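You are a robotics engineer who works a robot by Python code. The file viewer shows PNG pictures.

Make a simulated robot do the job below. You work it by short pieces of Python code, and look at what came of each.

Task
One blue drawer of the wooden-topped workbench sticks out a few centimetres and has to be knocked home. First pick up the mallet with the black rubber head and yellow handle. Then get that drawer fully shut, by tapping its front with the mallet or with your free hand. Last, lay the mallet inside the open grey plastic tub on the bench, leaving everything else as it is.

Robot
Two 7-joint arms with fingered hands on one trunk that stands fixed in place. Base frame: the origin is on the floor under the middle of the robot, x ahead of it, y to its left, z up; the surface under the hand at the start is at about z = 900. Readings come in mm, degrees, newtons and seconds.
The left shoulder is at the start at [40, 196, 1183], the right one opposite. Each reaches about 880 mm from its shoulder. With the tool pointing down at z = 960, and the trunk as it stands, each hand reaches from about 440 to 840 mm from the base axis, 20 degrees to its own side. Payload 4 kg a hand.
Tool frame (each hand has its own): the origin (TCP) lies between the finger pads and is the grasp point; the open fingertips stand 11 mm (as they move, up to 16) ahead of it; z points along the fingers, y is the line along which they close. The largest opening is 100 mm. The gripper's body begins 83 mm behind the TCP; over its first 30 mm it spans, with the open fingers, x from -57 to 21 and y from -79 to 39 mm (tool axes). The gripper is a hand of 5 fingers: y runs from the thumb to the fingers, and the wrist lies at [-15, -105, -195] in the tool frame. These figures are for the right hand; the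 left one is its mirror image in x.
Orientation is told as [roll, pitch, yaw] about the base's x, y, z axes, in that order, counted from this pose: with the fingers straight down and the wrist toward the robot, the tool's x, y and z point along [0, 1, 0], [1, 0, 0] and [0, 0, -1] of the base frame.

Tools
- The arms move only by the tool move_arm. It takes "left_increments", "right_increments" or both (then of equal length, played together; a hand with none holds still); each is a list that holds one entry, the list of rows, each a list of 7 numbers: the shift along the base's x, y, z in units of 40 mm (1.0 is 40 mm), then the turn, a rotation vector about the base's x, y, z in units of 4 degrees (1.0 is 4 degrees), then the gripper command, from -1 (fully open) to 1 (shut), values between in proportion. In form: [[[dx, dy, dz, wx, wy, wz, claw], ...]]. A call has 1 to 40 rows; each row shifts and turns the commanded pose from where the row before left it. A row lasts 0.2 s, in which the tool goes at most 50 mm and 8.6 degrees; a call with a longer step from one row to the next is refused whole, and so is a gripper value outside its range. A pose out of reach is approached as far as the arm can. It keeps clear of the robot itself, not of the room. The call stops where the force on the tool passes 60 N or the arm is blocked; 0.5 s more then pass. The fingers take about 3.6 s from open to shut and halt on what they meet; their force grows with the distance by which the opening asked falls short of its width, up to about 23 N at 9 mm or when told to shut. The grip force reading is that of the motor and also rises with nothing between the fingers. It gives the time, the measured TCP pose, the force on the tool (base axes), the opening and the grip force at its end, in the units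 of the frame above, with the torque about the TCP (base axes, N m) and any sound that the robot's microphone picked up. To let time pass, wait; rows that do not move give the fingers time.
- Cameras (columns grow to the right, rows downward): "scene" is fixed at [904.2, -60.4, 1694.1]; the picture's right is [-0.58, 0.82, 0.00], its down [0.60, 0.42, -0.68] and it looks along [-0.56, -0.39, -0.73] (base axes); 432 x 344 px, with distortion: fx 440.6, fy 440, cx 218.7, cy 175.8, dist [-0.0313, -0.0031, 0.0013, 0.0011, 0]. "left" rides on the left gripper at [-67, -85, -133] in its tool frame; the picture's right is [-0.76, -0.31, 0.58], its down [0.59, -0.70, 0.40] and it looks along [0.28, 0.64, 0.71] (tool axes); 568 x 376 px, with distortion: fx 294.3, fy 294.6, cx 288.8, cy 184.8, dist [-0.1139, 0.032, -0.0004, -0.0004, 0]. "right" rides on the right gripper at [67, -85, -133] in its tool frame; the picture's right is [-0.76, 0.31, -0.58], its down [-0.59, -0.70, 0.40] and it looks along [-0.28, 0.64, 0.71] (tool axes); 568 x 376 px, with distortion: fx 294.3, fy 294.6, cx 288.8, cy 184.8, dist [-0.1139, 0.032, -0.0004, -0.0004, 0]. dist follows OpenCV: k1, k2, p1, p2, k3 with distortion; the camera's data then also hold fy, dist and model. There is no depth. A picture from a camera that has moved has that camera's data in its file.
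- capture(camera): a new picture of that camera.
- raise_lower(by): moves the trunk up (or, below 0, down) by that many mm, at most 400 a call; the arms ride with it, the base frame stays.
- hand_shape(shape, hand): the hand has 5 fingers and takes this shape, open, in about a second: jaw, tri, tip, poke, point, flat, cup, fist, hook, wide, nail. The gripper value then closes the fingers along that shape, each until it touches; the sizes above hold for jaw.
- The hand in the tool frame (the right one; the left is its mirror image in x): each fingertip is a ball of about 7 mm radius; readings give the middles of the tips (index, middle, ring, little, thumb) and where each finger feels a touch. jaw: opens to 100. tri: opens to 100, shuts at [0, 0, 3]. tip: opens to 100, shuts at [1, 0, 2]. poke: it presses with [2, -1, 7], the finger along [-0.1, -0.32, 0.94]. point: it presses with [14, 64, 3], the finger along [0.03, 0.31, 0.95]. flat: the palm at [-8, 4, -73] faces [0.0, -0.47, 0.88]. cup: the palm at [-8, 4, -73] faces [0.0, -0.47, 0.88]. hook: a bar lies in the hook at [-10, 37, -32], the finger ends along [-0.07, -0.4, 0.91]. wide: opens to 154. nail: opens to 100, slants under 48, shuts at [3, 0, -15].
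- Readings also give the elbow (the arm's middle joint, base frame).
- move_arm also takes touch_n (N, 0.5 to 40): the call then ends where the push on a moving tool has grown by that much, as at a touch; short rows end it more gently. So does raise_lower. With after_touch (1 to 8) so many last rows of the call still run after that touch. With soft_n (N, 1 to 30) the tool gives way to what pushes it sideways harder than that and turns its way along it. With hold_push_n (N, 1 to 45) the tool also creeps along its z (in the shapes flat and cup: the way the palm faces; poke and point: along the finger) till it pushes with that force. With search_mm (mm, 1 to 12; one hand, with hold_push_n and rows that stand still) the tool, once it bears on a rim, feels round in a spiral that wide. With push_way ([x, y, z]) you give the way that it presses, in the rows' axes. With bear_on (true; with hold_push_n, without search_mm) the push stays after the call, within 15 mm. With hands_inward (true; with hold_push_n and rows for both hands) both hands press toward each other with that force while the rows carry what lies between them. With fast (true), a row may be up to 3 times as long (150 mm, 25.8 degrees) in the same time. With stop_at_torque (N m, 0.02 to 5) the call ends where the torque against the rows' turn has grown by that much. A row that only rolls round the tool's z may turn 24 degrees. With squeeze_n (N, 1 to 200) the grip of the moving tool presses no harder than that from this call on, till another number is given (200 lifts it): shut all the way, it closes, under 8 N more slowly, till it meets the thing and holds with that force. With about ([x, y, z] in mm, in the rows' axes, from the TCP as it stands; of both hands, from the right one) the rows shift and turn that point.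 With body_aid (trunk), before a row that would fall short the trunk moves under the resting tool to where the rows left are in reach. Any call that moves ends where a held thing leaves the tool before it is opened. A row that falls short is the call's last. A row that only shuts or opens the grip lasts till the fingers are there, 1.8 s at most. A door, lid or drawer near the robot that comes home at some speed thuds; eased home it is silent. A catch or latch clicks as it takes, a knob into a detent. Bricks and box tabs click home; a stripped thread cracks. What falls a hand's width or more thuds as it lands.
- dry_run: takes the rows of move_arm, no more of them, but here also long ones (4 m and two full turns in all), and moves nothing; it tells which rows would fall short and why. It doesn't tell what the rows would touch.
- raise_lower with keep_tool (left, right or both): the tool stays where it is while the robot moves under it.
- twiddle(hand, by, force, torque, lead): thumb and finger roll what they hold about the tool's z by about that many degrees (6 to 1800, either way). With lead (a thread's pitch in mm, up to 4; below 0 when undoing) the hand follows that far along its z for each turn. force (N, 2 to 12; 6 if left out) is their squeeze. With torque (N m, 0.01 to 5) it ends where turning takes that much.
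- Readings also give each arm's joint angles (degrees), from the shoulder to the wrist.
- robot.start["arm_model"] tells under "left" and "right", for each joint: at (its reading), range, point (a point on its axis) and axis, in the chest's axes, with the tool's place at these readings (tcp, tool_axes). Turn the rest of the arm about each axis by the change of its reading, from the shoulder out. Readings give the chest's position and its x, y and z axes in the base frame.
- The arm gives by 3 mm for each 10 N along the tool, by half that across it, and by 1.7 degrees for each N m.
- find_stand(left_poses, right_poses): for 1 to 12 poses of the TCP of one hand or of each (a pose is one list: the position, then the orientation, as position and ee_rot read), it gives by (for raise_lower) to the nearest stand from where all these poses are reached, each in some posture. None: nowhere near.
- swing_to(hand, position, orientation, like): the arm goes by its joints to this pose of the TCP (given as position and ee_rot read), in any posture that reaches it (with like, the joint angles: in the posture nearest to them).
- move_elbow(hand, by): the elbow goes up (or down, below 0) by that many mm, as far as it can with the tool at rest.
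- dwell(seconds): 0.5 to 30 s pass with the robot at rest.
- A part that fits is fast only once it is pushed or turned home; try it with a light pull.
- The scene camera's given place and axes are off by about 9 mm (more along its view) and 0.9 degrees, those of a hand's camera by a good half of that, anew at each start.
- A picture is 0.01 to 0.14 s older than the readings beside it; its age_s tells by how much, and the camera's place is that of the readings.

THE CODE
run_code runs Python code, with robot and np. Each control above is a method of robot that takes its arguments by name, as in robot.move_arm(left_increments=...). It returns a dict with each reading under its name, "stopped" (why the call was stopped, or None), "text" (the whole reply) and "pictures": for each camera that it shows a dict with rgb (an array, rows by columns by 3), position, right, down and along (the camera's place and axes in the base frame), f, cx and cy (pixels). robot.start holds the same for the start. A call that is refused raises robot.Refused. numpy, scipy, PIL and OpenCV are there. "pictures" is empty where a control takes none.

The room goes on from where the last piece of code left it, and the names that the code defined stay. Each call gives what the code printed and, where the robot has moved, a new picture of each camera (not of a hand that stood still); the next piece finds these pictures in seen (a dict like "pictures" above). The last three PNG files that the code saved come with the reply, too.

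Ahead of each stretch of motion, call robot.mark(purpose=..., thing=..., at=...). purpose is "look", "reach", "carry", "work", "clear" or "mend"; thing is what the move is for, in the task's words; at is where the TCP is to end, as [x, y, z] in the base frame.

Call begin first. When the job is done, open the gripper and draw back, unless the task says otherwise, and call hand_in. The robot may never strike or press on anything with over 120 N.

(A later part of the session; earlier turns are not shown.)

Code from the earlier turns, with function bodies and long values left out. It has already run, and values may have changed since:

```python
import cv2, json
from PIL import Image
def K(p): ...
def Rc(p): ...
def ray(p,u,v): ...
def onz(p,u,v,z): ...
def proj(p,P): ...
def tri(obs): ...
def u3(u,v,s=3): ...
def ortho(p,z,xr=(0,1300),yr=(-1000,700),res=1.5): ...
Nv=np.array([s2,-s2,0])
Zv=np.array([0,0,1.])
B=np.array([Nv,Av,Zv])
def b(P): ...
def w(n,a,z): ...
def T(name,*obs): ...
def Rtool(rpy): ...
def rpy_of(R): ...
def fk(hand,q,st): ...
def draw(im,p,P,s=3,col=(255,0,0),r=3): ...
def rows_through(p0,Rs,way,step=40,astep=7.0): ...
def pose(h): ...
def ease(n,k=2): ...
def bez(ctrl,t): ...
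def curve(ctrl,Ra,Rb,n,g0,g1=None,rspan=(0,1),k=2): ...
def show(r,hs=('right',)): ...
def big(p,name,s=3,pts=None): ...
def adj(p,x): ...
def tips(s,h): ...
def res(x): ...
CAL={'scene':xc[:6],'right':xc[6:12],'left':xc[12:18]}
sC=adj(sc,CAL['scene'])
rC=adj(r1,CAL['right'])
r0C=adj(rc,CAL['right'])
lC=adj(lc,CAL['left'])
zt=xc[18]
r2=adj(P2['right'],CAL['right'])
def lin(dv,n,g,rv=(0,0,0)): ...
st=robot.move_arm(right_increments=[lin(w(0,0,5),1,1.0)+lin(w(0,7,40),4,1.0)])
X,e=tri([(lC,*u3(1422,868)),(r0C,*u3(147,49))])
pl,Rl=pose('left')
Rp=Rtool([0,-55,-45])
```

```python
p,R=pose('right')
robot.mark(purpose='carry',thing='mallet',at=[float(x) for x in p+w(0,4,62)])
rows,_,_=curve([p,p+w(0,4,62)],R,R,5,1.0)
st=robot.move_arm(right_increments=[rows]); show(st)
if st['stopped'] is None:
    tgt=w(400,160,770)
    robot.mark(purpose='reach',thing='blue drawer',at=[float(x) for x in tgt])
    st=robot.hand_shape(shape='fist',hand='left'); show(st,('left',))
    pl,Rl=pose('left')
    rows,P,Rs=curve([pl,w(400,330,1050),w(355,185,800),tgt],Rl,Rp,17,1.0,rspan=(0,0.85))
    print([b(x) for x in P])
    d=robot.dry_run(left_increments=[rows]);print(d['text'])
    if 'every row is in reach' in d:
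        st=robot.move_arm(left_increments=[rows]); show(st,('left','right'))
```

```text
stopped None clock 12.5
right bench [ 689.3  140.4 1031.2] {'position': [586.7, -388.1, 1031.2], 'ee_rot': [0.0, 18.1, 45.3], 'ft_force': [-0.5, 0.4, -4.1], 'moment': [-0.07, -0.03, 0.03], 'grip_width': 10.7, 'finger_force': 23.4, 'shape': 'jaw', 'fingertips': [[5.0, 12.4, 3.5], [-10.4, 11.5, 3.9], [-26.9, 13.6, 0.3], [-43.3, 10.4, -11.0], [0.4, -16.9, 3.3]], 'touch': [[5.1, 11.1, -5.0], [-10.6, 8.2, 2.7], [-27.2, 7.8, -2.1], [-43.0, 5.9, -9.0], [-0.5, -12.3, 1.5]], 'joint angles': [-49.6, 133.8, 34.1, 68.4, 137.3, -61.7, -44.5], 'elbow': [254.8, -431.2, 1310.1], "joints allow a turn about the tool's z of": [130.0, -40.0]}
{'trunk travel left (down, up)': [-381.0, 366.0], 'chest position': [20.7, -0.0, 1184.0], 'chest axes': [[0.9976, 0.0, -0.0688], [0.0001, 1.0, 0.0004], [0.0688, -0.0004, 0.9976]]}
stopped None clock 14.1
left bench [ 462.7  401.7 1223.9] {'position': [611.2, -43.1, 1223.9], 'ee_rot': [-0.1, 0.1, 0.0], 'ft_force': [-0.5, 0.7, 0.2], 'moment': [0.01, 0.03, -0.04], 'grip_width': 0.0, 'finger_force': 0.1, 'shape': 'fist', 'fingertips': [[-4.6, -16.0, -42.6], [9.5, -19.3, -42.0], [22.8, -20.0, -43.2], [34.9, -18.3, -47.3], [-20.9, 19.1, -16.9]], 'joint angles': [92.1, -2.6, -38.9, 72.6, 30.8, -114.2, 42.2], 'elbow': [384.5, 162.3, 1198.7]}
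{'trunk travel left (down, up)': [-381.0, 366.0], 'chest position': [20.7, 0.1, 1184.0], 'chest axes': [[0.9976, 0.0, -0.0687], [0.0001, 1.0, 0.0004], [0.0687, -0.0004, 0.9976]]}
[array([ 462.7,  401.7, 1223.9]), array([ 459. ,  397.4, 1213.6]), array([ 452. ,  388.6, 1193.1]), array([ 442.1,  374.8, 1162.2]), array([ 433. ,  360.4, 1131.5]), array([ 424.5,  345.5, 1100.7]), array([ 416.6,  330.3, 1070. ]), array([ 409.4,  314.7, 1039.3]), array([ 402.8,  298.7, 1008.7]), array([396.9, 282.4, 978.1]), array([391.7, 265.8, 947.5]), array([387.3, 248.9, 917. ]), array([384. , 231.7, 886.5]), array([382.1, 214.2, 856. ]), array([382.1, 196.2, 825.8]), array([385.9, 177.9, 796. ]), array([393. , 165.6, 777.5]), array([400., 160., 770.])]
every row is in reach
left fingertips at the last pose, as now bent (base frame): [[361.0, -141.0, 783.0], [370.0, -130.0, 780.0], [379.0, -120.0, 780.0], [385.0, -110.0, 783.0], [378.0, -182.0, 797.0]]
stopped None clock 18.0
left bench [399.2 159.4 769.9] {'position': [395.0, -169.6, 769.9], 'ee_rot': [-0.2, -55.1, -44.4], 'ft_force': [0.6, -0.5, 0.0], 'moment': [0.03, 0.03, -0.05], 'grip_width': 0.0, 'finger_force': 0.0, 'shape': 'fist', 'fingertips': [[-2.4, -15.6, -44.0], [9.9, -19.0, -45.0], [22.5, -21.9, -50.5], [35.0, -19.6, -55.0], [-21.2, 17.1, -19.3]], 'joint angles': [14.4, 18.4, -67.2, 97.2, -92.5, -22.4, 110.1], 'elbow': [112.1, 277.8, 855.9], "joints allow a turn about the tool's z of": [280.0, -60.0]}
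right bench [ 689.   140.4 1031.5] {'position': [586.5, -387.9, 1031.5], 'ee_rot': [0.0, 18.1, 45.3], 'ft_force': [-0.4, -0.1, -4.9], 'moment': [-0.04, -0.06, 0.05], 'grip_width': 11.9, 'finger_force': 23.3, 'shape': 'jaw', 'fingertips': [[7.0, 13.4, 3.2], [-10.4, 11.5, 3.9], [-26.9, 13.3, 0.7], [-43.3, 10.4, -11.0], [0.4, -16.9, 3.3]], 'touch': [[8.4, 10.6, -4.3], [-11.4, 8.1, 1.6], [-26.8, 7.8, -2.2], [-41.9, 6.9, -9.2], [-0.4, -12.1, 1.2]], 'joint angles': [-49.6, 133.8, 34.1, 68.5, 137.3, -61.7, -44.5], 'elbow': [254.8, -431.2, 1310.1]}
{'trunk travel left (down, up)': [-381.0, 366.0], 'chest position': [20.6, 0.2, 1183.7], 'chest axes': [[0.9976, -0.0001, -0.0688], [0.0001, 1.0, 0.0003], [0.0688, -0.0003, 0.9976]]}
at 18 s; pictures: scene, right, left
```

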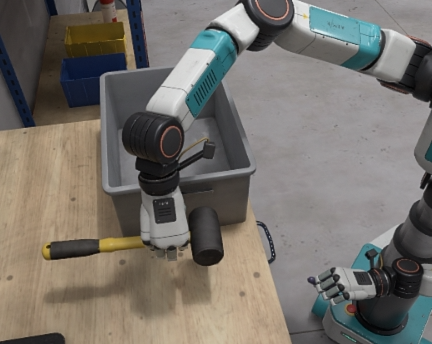

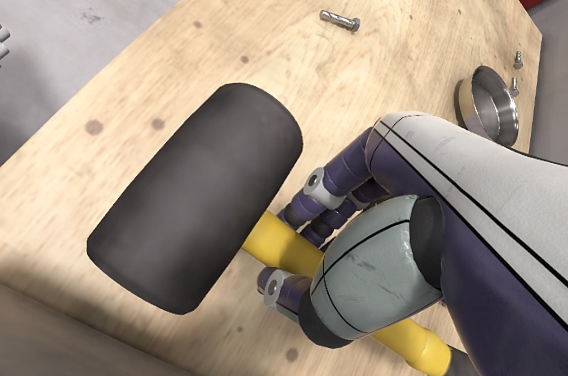

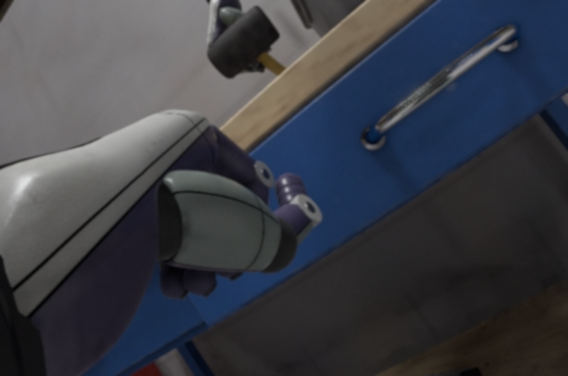

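```python
P5=dict(seen); st5=st; l5=adj(P5['left'],CAL['left'])
def gam(im,g=0.6): return (255*(im/255.)**g).astype(np.uint8)
q=dict(l5);q['rgb']=gam(l5['rgb']);big(q,'l1.png',pts=tips(st,'left'))
def onn(p,u,v,n):
    d=ray(p,u,v);o=np.array(p['position']);return b(o+d*(n-o@Nv)/(d@Nv))
def front(p,n,ar=(-450,550),zr=(620,950),res=0.7):
    A,Z=np.meshgrid(np.arange(ar[1],ar[0],-res),np.arange(zr[1],zr[0],-res))
    Pw=np.c_[np.full(A.size,n),A.ravel(),Z.ravel()]@B
    uv=proj(p,Pw).astype(np.float32)
    im=cv2.remap(gam(p['rgb']),uv[:,0].reshape(A.shape),uv[:,1].reshape(A.shape),cv2.INTER_CUBIC)
    for z in range(650,zr[1],50):
        r=int((zr[1]-z)/res);cv2.line(im,(0,r),(25,r),(255,255,0),1);cv2.putText(im,str(z),(28,r+4),0,.45,(255,255,0),1)
    for a in range(-400,ar[1],100):
        c=int((ar[1]-a)/res);cv2.line(im,(c,0),(c,15),(255,255,0),1);cv2.putText(im,str(a),(c+2,28),0,.45,(255,255,0),1)
    return im
Image.fromarray(front(l5,501)).save('f1.png')
Image.fromarray(P5['scene']['rgb']).crop((250,220,432,344)).resize((182*7,124*7),Image.BICUBIC).save('c1.png')
```

```text
at 18 s; pictures: l1.png, f1.png, c1.png
```

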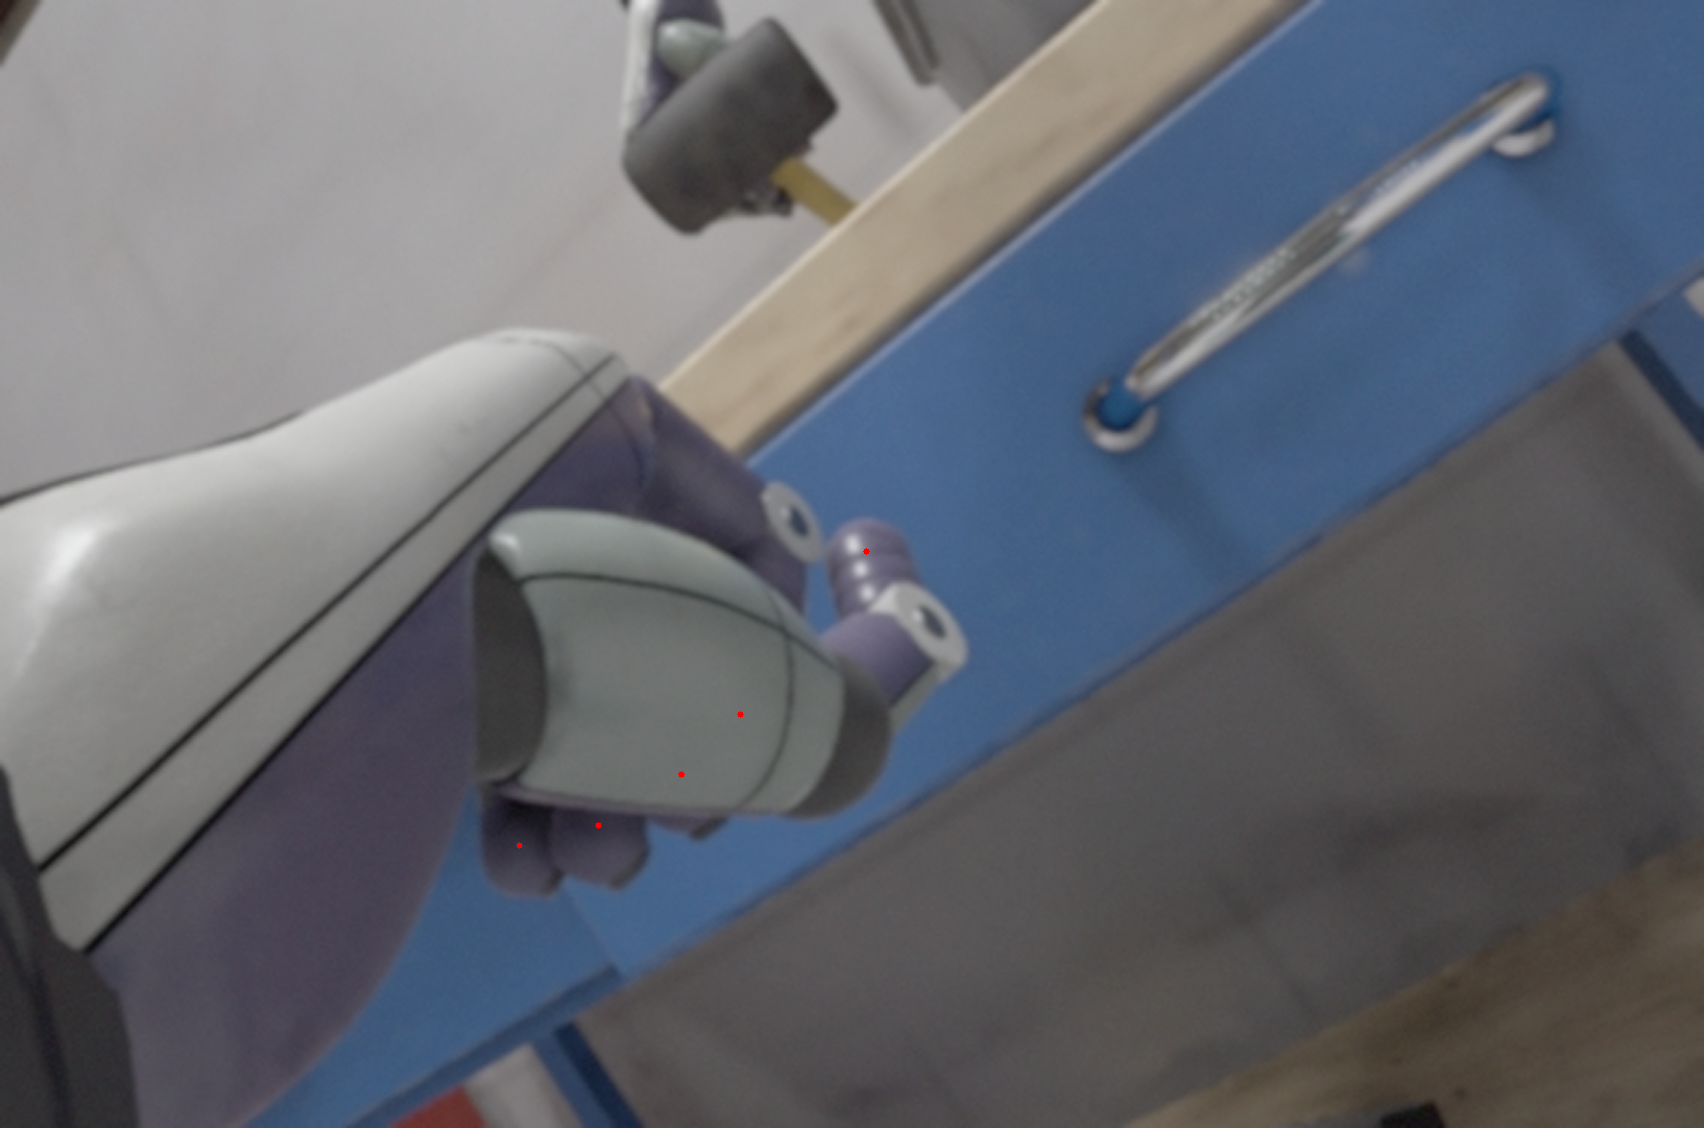

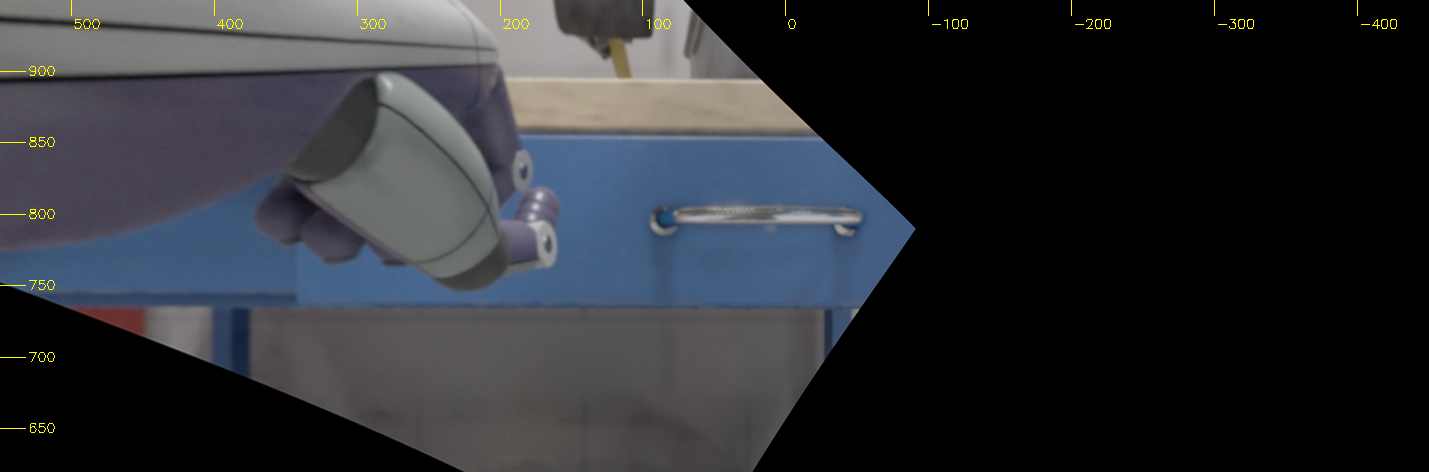

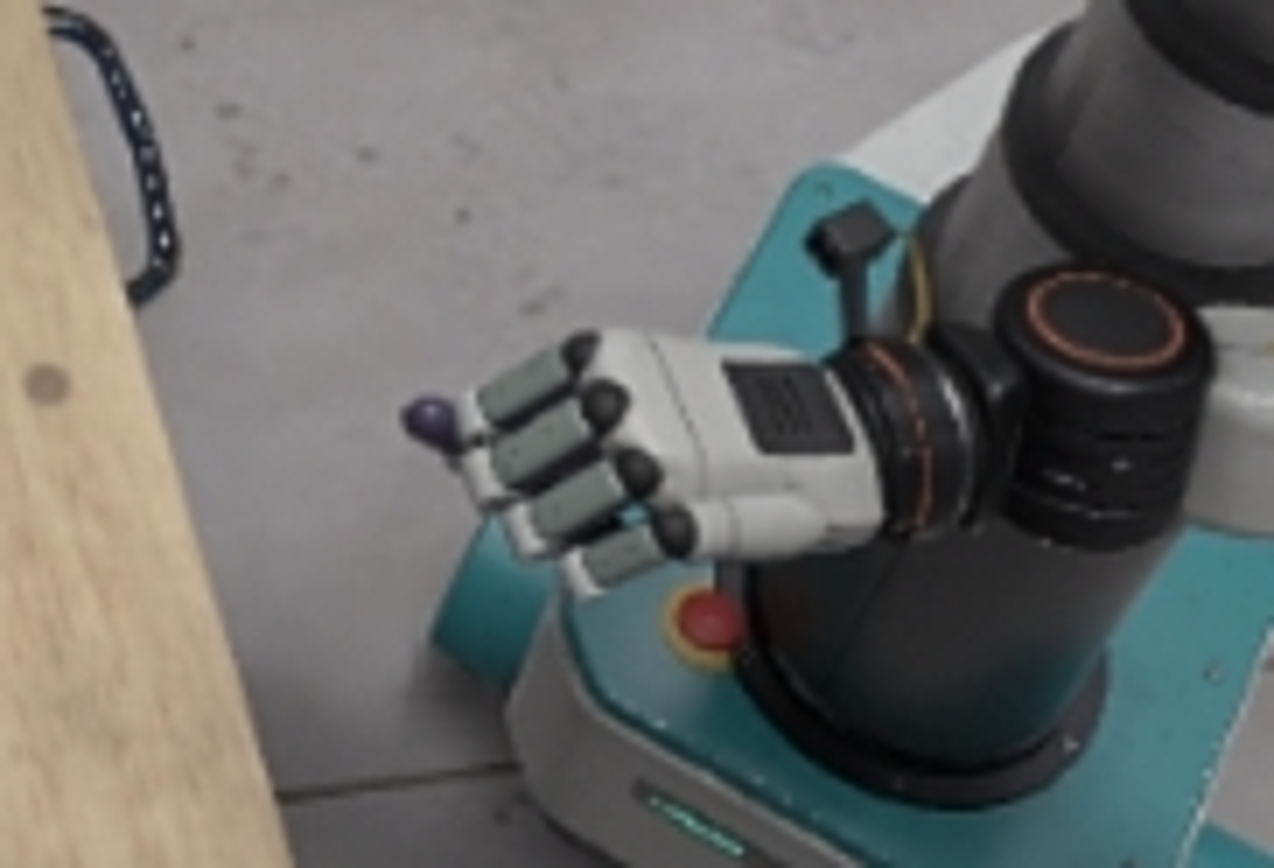

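```python
pl,Rl=pose('left'); Rp2=Rtool([0,-42,-56]); tgt=w(478,150,750)
rows,P,Rs=curve([pl,tgt],Rl,Rp2,5,1.0)
push=lin(w(75,0,0),19,1.0)
d=robot.dry_run(left_increments=[rows+push]);print(d['text'])
if 'every row is in reach' in d:
    robot.mark(purpose='reach',thing='blue drawer',at=[float(x) for x in tgt])
    st=robot.move_arm(left_increments=[rows]); show(st,('left',))
    if st['stopped'] is None:
        robot.mark(purpose='work',thing='blue drawer',at=[float(x) for x in w(530,150,750)])
        st=robot.move_arm(left_increments=[push],touch_n=25); print(st['text']); print(b(st['left_position']),b(st['left_ft_force']))
```

```text
every row is in reach
left fingertips at the last pose, as now bent (base frame): [[472.0, -252.0, 774.0], [482.0, -242.0, 773.0], [489.0, -231.0, 774.0], [497.0, -223.0, 779.0], [480.0, -296.0, 777.0]]
stopped None clock 20.1
left bench [478.7 151.9 751.5] {'position': [445.9, -231.1, 751.5], 'ee_rot': [0.0, -42.0, -56.2], 'ft_force': [0.9, 0.0, 0.0], 'moment': [-0.01, 0.0, -0.03], 'grip_width': 0.0, 'finger_force': 0.1, 'shape': 'fist', 'fingertips': [[-2.4, -15.6, -44.0], [9.9, -19.0, -45.0], [22.5, -21.9, -50.5], [35.0, -19.6, -55.0], [-21.2, 17.0, -18.3]], 'joint angles': [36.7, 12.4, -79.8, 85.4, -45.0, -15.9, 82.5], 'elbow': [228.2, 241.4, 896.4], "joints allow a turn about the tool's z of": [290.0, -70.0]}
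{'trunk travel left (down, up)': [-381.0, 366.0], 'chest position': [20.7, -0.0, 1183.7], 'chest axes': [[0.9976, -0.0001, -0.0689], [0.0001, 1.0, 0.0004], [0.0689, -0.0004, 0.9976]]}
clock: 24.3
left_position: [498.7, -285.1, 752.3]
left_ee_rot: [0.0, -42.0, -56.2]
left_ft_force: [0.3, 0.2, 0.4]
left_moment: [-0.03, 0.04, 0.01]
left_grip_width: 0.0
left_finger_force: 0.0
left_shape: fist
left_fingertips: [[-2.9, -15.7, -43.8], [9.9, -19.0, -45.0], [22.5, -21.9, -50.5], [35.0, -19.6, -55.0], [-20.5, 15.8, -20.7]]
left_joint angles: [39.0, 0.0, -74.1, 67.4, -46.9, -8.0, 82.5]
left_elbow: [242.8, 168.1, 908.8]
right_position: [586.3, -388.5, 1031.3]
right_ee_rot: [0.0, 18.1, 45.3]
right_ft_force: [0.7, -0.9, -4.2]
right_moment: [-0.04, -0.07, 0.01]
right_grip_width: 11.8
right_finger_force: 23.0
right_shape: jaw
right_fingertips: [[7.0, 13.4, 3.2], [-10.2, 11.9, 3.4], [-27.6, 11.7, 1.1], [-43.3, 10.4, -11.0], [0.9, -16.6, 2.4]]
right_touch: [[7.4, 10.9, -4.2], [-9.8, 7.5, 1.0], [-27.1, 7.7, -0.8], [-42.7, 4.9, -10.1], [-0.4, -12.4, 1.7]]
right_joint angles: [-49.5, 133.8, 34.1, 68.5, 137.2, -61.7, -44.5]
right_elbow: [254.8, -431.2, 1310.1]
left joints allow a turn about the tool's z of: [140.0, -50.0]
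trunk travel left (down, up): [-381.0, 366.0]
chest position: [20.7, -0.1, 1183.7]
chest axes: [[0.9976, -0.0001, -0.0689], [0.0001, 1.0, 0.0005], [0.0689, -0.0005, 0.9976]]
heard: click
[554.2 151.  752.3] [0.1 0.4 0.4]
at 24 s; pictures: scene, left
```

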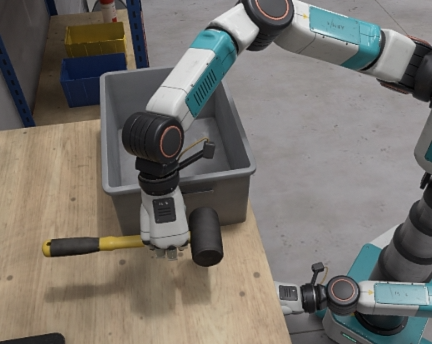

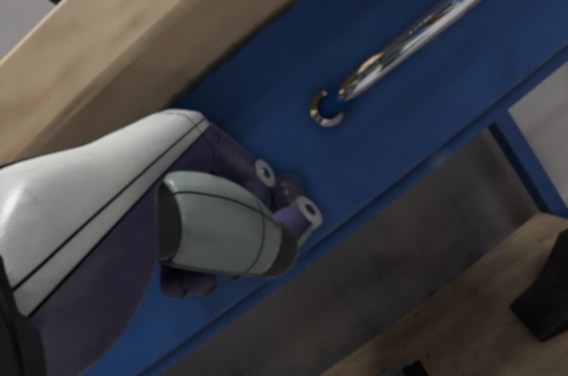

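```python
P6=dict(seen); st6=st; l6=adj(P6['left'],CAL['left'])
q=dict(l6);q['rgb']=gam(l6['rgb'],.5);big(q,'l1.png',pts=tips(st,'left'))
print('before',onn(l5,*u3(1121,416),501),[onn(l5,*u3(*q),501) for q in [(622,985),(1100,672),(1690,283)]])
for n in (550,560,565,570,580):
    print(n,onn(l6,327,108,n),'rail before',[onn(l5,*u3(*q),n) for q in [(612,965),(350,1127)]])
Image.fromarray(front(l6,565,ar=(-150,550),res=.5)).save('f1.png')
```

```text
before [501.   85.2 794.9] [array([501. , 345. , 735.8]), array([501. , 133.5, 738.4]), array([501. , -48.4, 734.7])]
550 [550.   85.9 795.7] rail before [array([550. , 390.8, 738.2]), array([550. , 608.4, 738.2])]
560 [560.   84.2 795.9] rail before [array([560. , 400.4, 737. ]), array([560., 625., 737.])]
565 [565.   83.3 796. ] rail before [array([565. , 405.2, 736.4]), array([565. , 633.3, 736.4])]
570 [570.   82.5 796.1] rail before [array([570. , 410. , 735.8]), array([570. , 641.6, 735.8])]
580 [580.   80.7 796.3] rail before [array([580. , 419.6, 734.6]), array([580. , 658.3, 734.6])]
at 24 s; pictures: l1.png, f1.png
```

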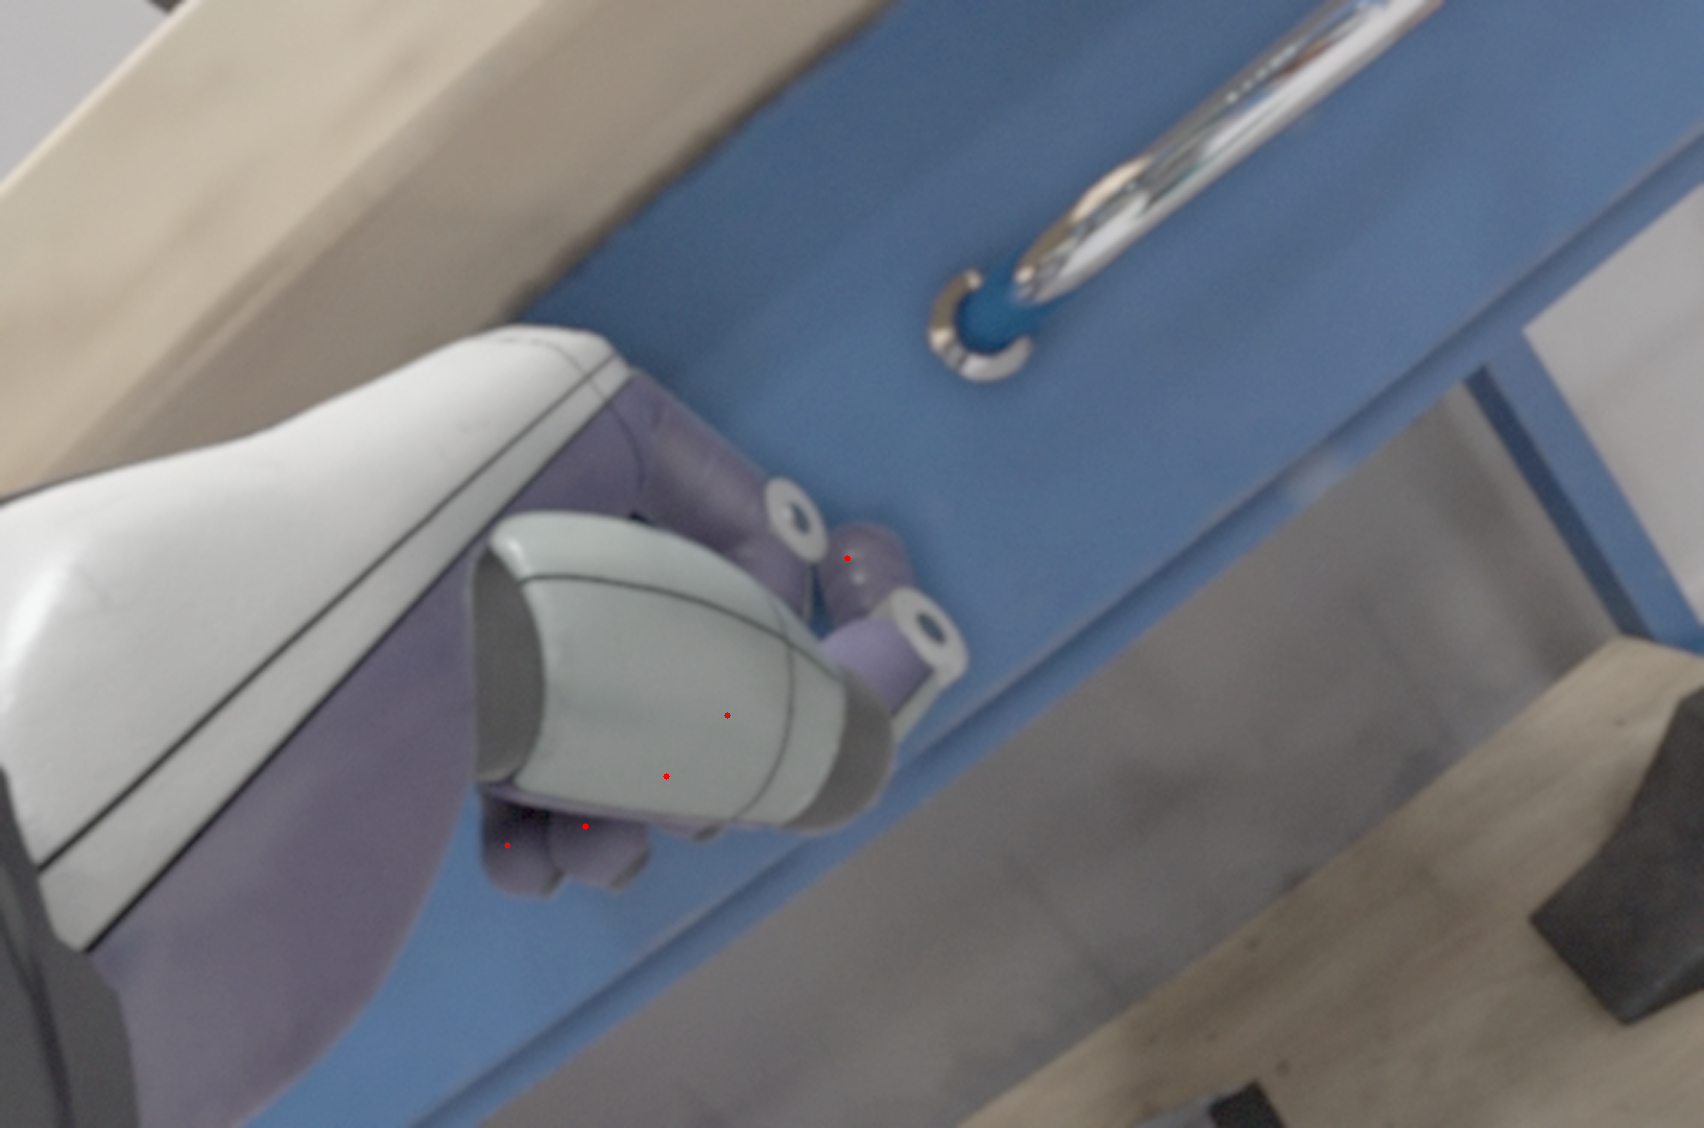

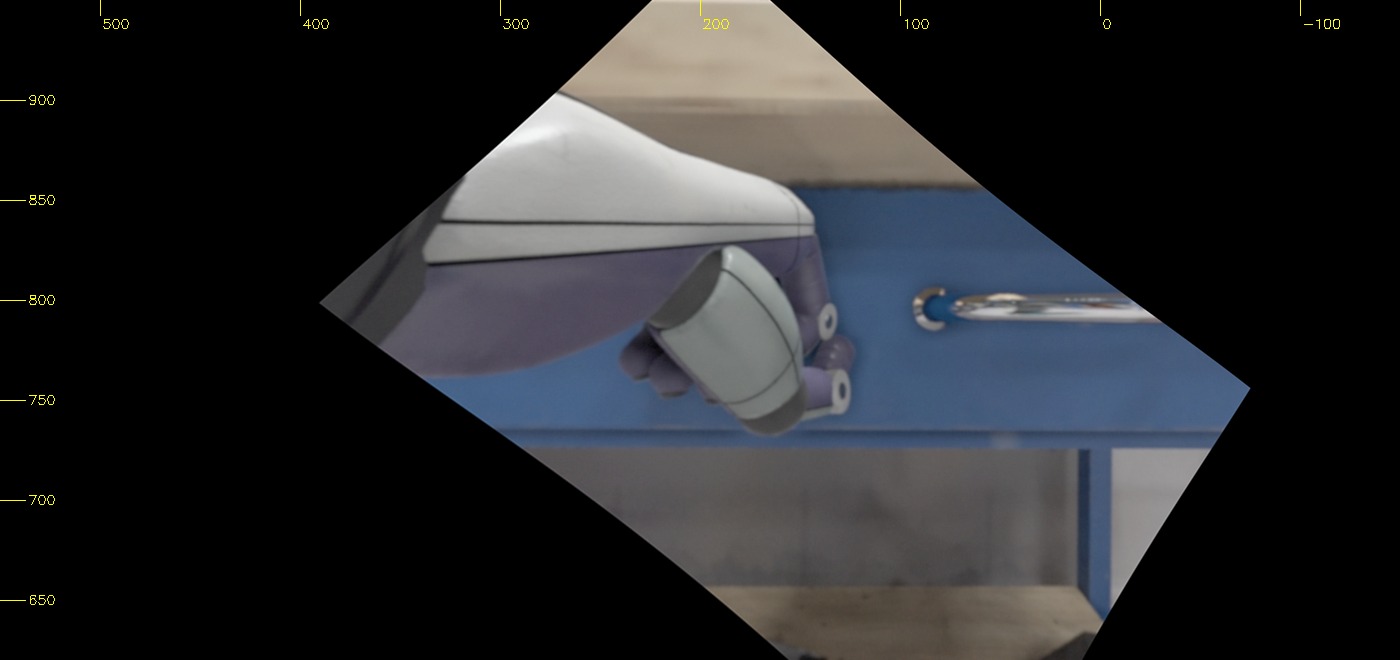

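```python
robot.mark(purpose='work',thing='blue drawer',at=[float(x) for x in w(560,151,752)])
st=robot.move_arm(left_increments=[lin(w(15,0,0),7,1.0)],touch_n=10); print(st['stopped']); print(st['text']); print(b(st['left_position']),b(st['left_ft_force']),b(st['left_moment'])*1000)
```

```text
stopped in row 5 (left hand): the force on the tool changed by as much as was asked; the commanded pose now lies on the row's line, as far along as the tool got
clock: 25.8
left_position: [499.0, -286.8, 752.8]
left_ee_rot: [0.1, -42.3, -56.2]
left_ft_force: [-4.7, 3.4, -0.3]
left_moment: [-0.17, -0.18, 0.05]
left_grip_width: 0.0
left_finger_force: 0.0
left_shape: fist
left_fingertips: [[-2.5, -14.9, -43.2], [8.9, -20.2, -46.8], [22.5, -21.9, -50.5], [35.0, -19.6, -55.0], [-19.0, 16.1, -20.4]]
left_touch: [-, [12.1, 27.6, -26.4], -, -, -]
left_joint angles: [38.4, -0.8, -72.8, 66.4, -47.8, -7.2, 82.1]
left_elbow: [241.3, 161.2, 904.7]
right_position: [586.2, -389.3, 1032.4]
right_ee_rot: [-0.1, 18.1, 45.2]
right_ft_force: [0.4, -0.1, -3.8]
right_moment: [-0.06, -0.03, 0.02]
right_grip_width: 11.6
right_finger_force: 22.8
right_shape: jaw
right_fingertips: [[7.0, 13.4, 3.2], [-10.6, 12.0, 3.8], [-27.0, 11.3, 1.1], [-42.4, 8.4, -12.1], [0.9, -16.6, 2.4]]
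right_touch: [[7.4, 10.3, -4.5], [-10.3, 6.3, 1.1], [-26.6, 7.0, -1.3], [-41.8, 3.9, -9.7], [0.7, -12.2, 1.1]]
right_joint angles: [-49.5, 133.8, 34.1, 68.5, 137.3, -61.8, -44.5]
right_elbow: [254.8, -431.2, 1310.1]
left joints allow a turn about the tool's z of: [130.0, -40.0]
trunk travel left (down, up): [-380.0, 366.0]
chest position: [20.3, 0.3, 1183.7]
chest axes: [[0.9977, -0.0001, -0.0685], [0.0001, 1.0, 0.0001], [0.0685, -0.0001, 0.9977]]
stopped in row 5 (left hand): the force on the tool changed by as much as was asked; the commanded pose now lies on the row's line, as far along as the tool got
[555.6 150.  752.8] [-5.7 -0.9 -0.3] [   7.1 -247.5   50. ]
at 26 s; pictures: scene
```

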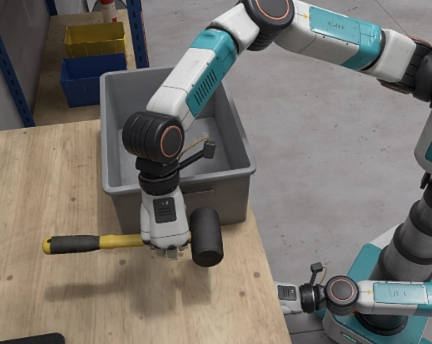

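```python
pl,Rl=pose('left'); Rb=Rtool([0,-52,-22]); tgt=w(370,320,790)
rows,P,Rs=curve([pl,w(440,150,750),w(385,190,755),tgt],Rl,Rb,10,1.0,rspan=(0.3,1))
print([b(x) for x in P])
d=robot.dry_run(left_increments=[rows]);print(d['text'])
if 'every row is in reach' in d:
    robot.mark(purpose='clear',thing='blue drawer',at=[float(x) for x in tgt])
    st=robot.move_arm(left_increments=[rows]); show(st,('left','right'))
```

```text
[array([555.6, 150. , 752.8]), array([543.5, 150.2, 752.5]), array([519.4, 151.6, 752.2]), array([483.6, 157.4, 752.4]), array([449.6, 169.7, 754.1]), array([420.4, 190.6, 758.1]), array([398.7, 218.9, 764.3]), array([384.3, 251.3, 772.1]), array([375.4, 285.3, 780.8]), array([371.5, 308.4, 786.9]), array([370., 320., 790.])]
every row is in reach
left fingertips at the last pose, as now bent (base frame): [[449.0, -23.0, 804.0], [448.0, -10.0, 802.0], [450.0, 5.0, 803.0], [452.0, 16.0, 807.0], [477.0, -52.0, 815.0]]
stopped None clock 28.3
left bench [372.9 319.6 789. ] {'position': [489.7, -37.7, 789.0], 'ee_rot': [-0.4, -51.7, -21.8], 'ft_force': [0.0, -0.5, 0.6], 'moment': [0.0, 0.02, 0.02], 'grip_width': 0.0, 'finger_force': 0.0, 'shape': 'fist', 'fingertips': [[-2.5, -14.9, -43.2], [9.8, -18.9, -45.3], [22.5, -21.9, -50.5], [35.0, -19.6, -55.0], [-19.6, 16.2, -21.5]], 'joint angles': [13.4, 24.6, -56.3, 103.6, -69.0, -34.3, 91.6], 'elbow': [111.2, 314.8, 864.6], "joints allow a turn about the tool's z of": [130.0, -70.0]}
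right bench [ 690.1  139.2 1032. ] {'position': [586.4, -389.5, 1032.0], 'ee_rot': [0.0, 18.1, 45.3], 'ft_force': [0.0, 1.2, -5.0], 'moment': [-0.05, -0.05, 0.03], 'grip_width': 11.5, 'finger_force': 23.2, 'shape': 'jaw', 'fingertips': [[7.0, 13.4, 3.2], [-10.6, 12.0, 3.8], [-27.0, 11.3, 1.1], [-42.5, 8.8, -11.9], [0.9, -16.6, 2.4]], 'touch': [[6.1, 11.5, -4.1], [-10.1, 6.7, 1.5], [-27.5, 6.6, -0.3], [-42.5, 3.8, -10.0], [1.4, -12.6, 1.1]], 'joint angles': [-49.5, 133.8, 34.1, 68.5, 137.2, -61.8, -44.5], 'elbow': [254.8, -431.2, 1310.1]}
{'trunk travel left (down, up)': [-380.0, 366.0], 'chest position': [20.2, -1.4, 1182.0], 'chest axes': [[0.9976, -0.0001, -0.0691], [0.0002, 1.0, 0.0004], [0.0691, -0.0004, 0.9976]]}
at 28 s; pictures: scene, left
```

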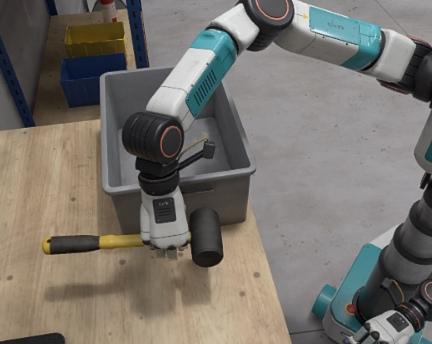

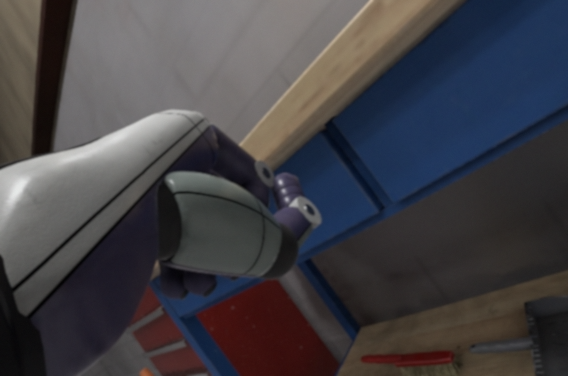

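```python
P7=dict(seen); st7=st; l7=adj(P7['left'],CAL['left'])
Image.fromarray(front(l7,561,ar=(150,550),zr=(690,920),res=.3)).save('f1.png')
# edge heights on both fronts
def prof(a0,a1,z0,z1,ch=2):
    zs=np.arange(z0,z1,.25);A,Z=np.meshgrid(np.arange(a0,a1,1.),zs)
    uv=proj(l7,np.c_[np.full(A.size,561),A.ravel(),Z.ravel()]@B).astype(np.float32)
    v=cv2.remap(l7['rgb'][...,ch].astype(np.float32),uv[:,0].reshape(A.shape),uv[:,1].reshape(A.shape),cv2.INTER_CUBIC).mean(1)
    return zs,np.gradient(cv2.GaussianBlur(v[:,None],(1,9),2)[:,0])
for a0,a1 in[(240,270),(275,305),(310,338),(372,395),(395,420)]:
    z,g=prof(a0,a1,728,748);z2,g2=prof(a0,a1,845,862);print(a0,a1,z[g.argmax()],z2[g2.argmin()],z2[g2.argmin()]-z[g.argmax()])
c=robot.capture(camera='right'); r7=adj(c['pictures']['right'],CAL['right']); s7=adj(P7['scene'],CAL['scene'])
big(r7,'r1.png');big(s7,'s1.png')
```

```text
240 270 737.5 853.25 115.75
275 305 737.75 853.5 115.75
310 338 738.0 853.5 115.5
372 395 738.5 853.75 115.25
395 420 738.75 854.0 115.25
at 28 s; pictures: f1.png, r1.png, s1.png
```

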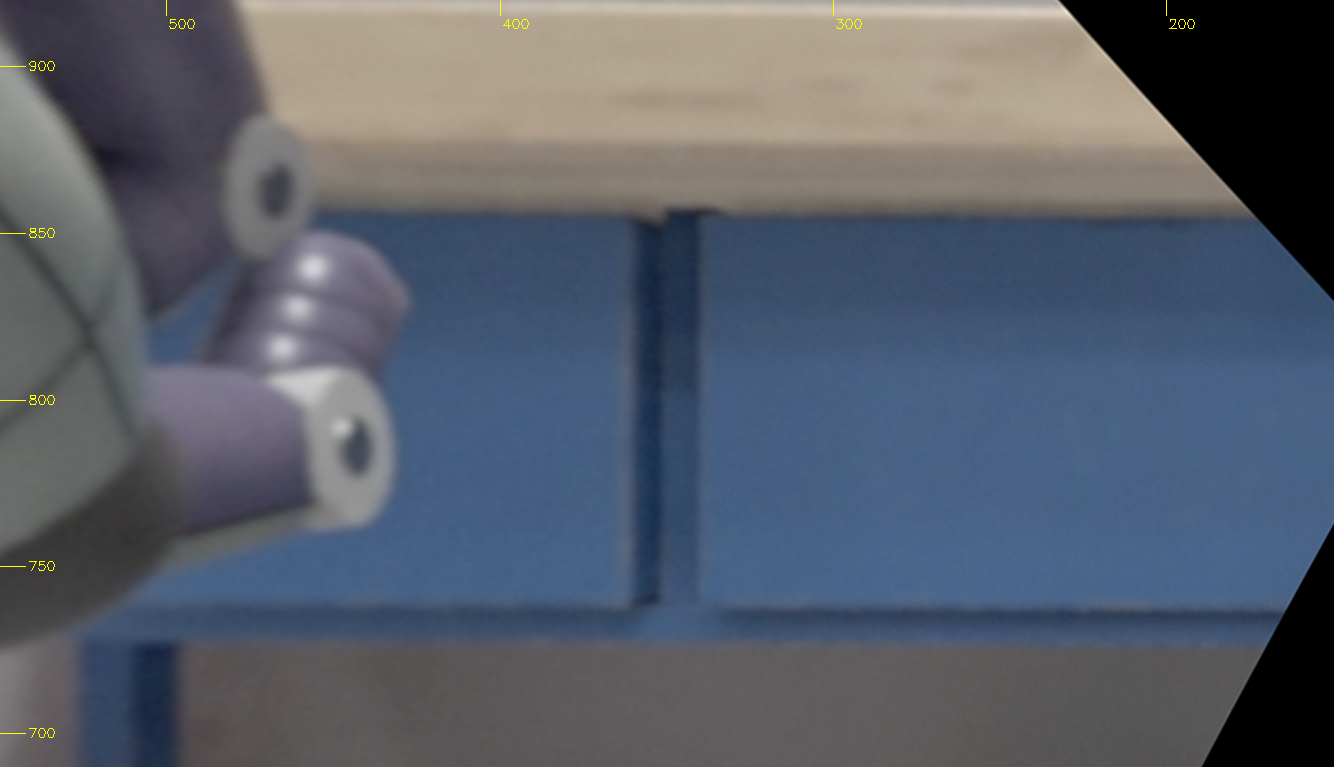

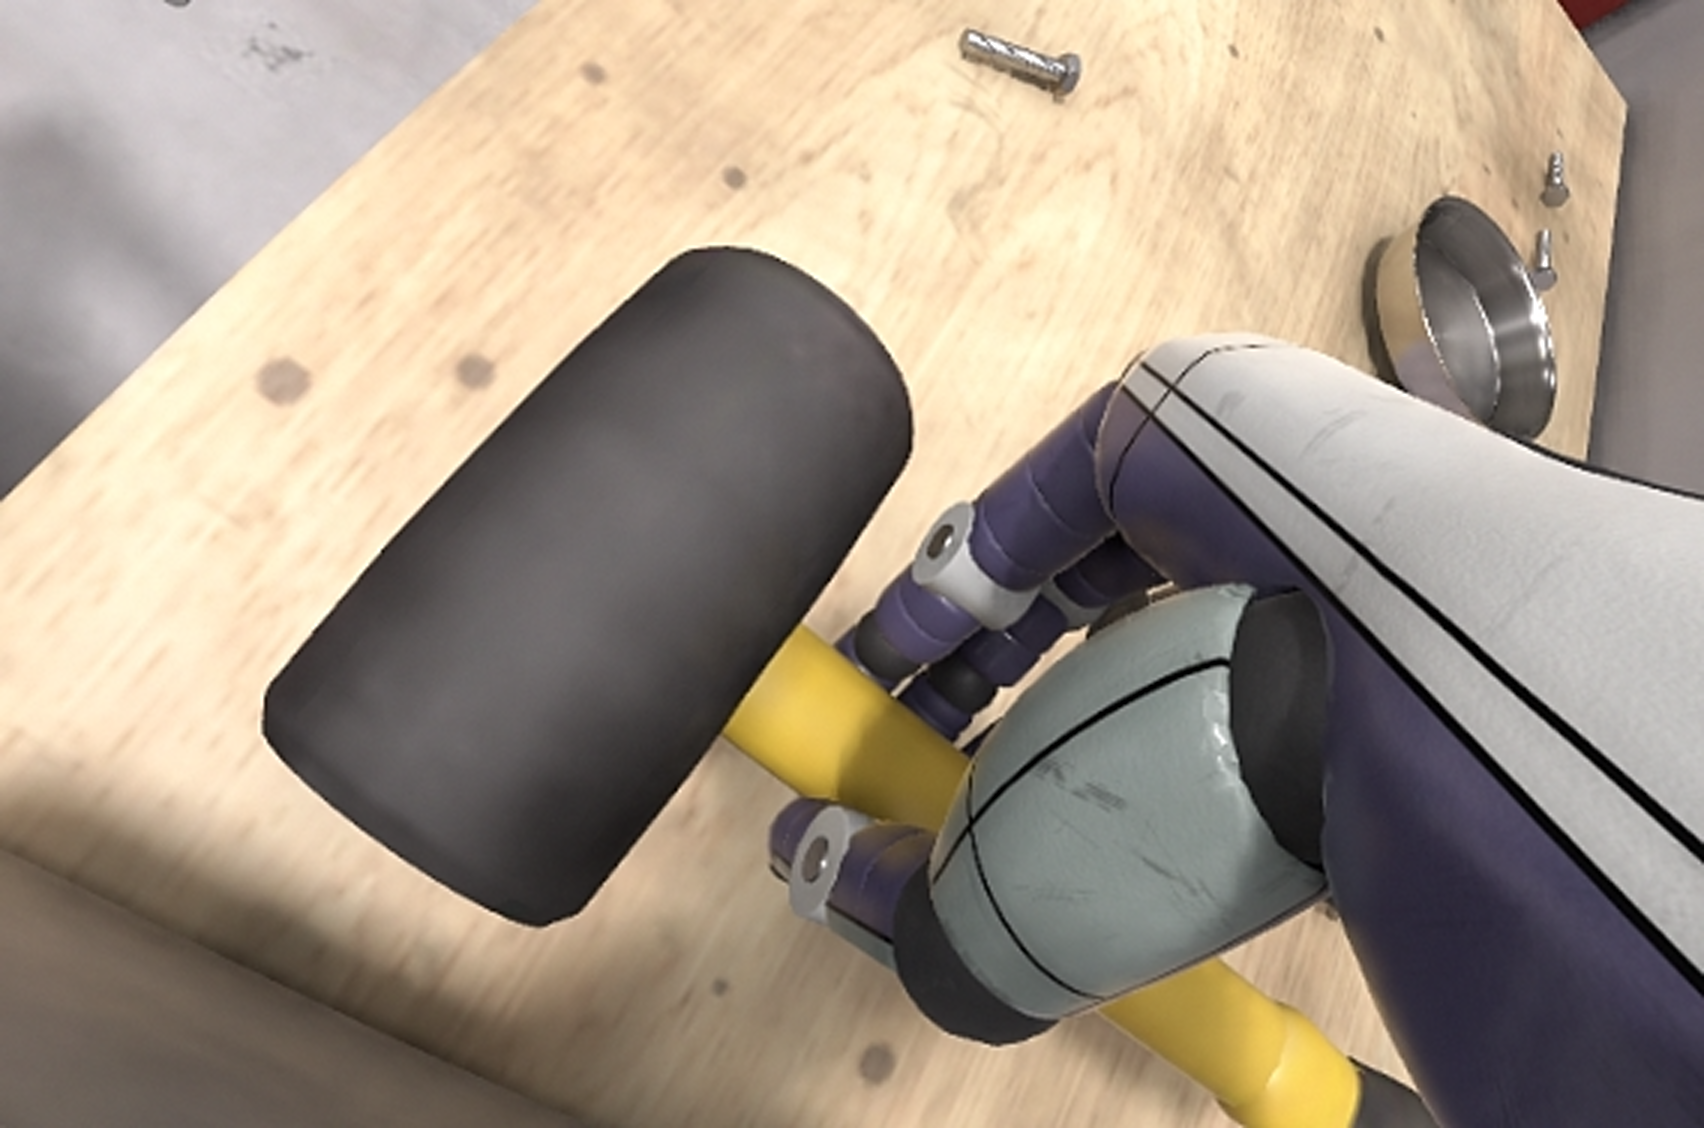

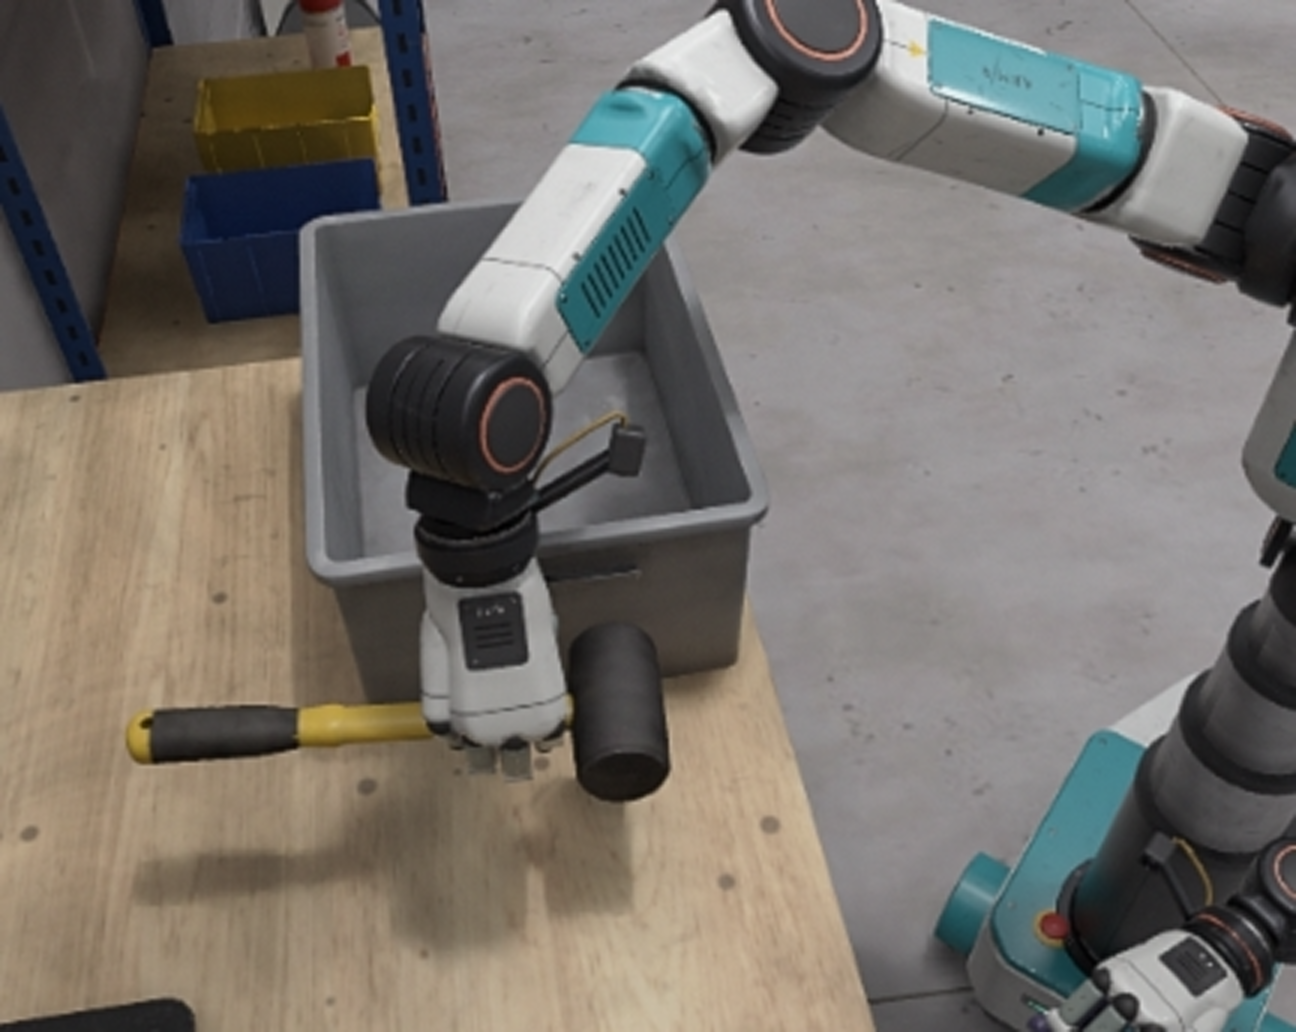

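```python
p,R=pose('right')
neck,e=tri([(s7,*u3(572,712)),(r7,*u3(763,680))]);print(b(neck),e)
col,e=tri([(s7,*u3(338,724)),(r7,*u3(1262,1062))]);print(b(col),e)
ax=(col-neck)/np.linalg.norm(col-neck);print(b(ax).round(3)*100,b(neck+ax*261),b(onz(s7,*u3(127,737),(neck+ax*261)[2])))
side=np.cross(Zv,ax);side/=np.linalg.norm(side)
MP=np.array([neck+ax*s+side*t+Zv*u for s,t,u in [(-59,50,0),(-59,-50,0),(0,50,0),(0,-50,0),(-30,50,-29),(-30,-50,-29),(-30,0,-29),(100,-11,-11),(150,-15,-14),(200,-16,-15),(250,-16,-15),(250,16,-15),(263,0,0)]])
MT=(MP-p)@R
Rt_=Rtool([0,18,-14]);over=w(655,-92,1135)
rowsC,P,Rs=curve([p,p+w(0,8,150),w(675,70,1185),over],R,Rt_,18,1.0,rspan=(0.25,1),k=3)
for Pi,Ri,r in zip(P[1:],Rs[1:],rowsC):
    M=(Pi+MT@Ri.T)@B.T; low=M[M[:,2]<1100]
    print(b(Pi),'min z',M[:,2].min().round(),'min a of low pts',low[:,1].min().round() if len(low) else None,round(np.linalg.norm(r[:3])*40),round(np.linalg.norm(r[3:6])*4,1))
print(M.min(0),M.max(0))
d=robot.dry_run(right_increments=[rowsC+lin([0,0,-215],8,1.0)]);print(d['text'])
print('rim inner far',[b(onz(sC,*u3(*q),1083)) for q in [(316,228),(400,216),(520,205),(700,345)]])
```

```text
[ 663.2  140.5 1035.1] [2.5853553966831875, 2.58535539668333]
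[ 801.2  130.7 1044.9] [2.4722322192482555, 2.472232219248106]
[99.5 -7.1  7. ] [ 922.9  122.  1053.5] [ 920.8  127.8 1053.5]
[ 690.1  139.5 1037.5] min z 1010.0 min a of low pts 91.0 6 0.0
[ 690.   139.8 1048.6] min z 1021.0 min a of low pts 91.0 11 0.0
[ 689.8  139.5 1065.3] min z 1037.0 min a of low pts 91.0 17 0.0
[ 689.2  137.5 1087.4] min z 1059.0 min a of low pts 89.0 22 0.0
[ 688.1  132.7 1109. ] min z 1081.0 min a of low pts 86.0 22 0.0
[ 686.3  123.8 1129.3] min z 1101.0 min a of low pts None 22 4.0
[ 683.8  109.6 1146.1] min z 1118.0 min a of low pts None 22 5.3
[ 680.6   90.8 1157.2] min z 1129.0 min a of low pts None 22 5.3
[ 677.2   69.6 1162.7] min z 1135.0 min a of low pts None 22 5.3
[ 673.9   47.7 1164. ] min z 1136.0 min a of low pts None 22 5.3
[ 670.7   25.8 1162.7] min z 1135.0 min a of low pts None 22 5.3
[ 667.6    4.  1159.5] min z 1132.0 min a of low pts None 22 5.3
[ 664.6  -17.6 1155.3] min z 1127.0 min a of low pts None 22 5.3
[ 661.8  -39.  1150.1] min z 1122.0 min a of low pts None 22 5.3
[ 659.   -60.3 1144.4] min z 1116.0 min a of low pts None 22 5.3
[ 657.   -76.2 1139.8] min z 1112.0 min a of low pts None 17 4.0
[ 655.7  -86.7 1136.6] min z 1109.0 min a of low pts None 11 2.6
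[ 655.  -92. 1135.] min z 1107.0 min a of low pts None 6 1.3
[ 571.3 -302.8 1107. ] [ 768.5    6.8 1156.6]
every row is in reach
right fingertips at the last pose, as now bent (base frame): [[411.0, -523.0, 913.0], [406.0, -539.0, 912.0], [401.0, -556.0, 915.0], [400.0, -572.0, 928.0], [383.0, -522.0, 922.0]]
rim inner far [array([ 807.8, -328.5, 1083. ]), array([ 740. , -333.2, 1083. ]), array([ 641.8, -331.2, 1083. ]), array([ 530.3, -128.8, 1083. ])]
at 28 s; pictures: scene
```

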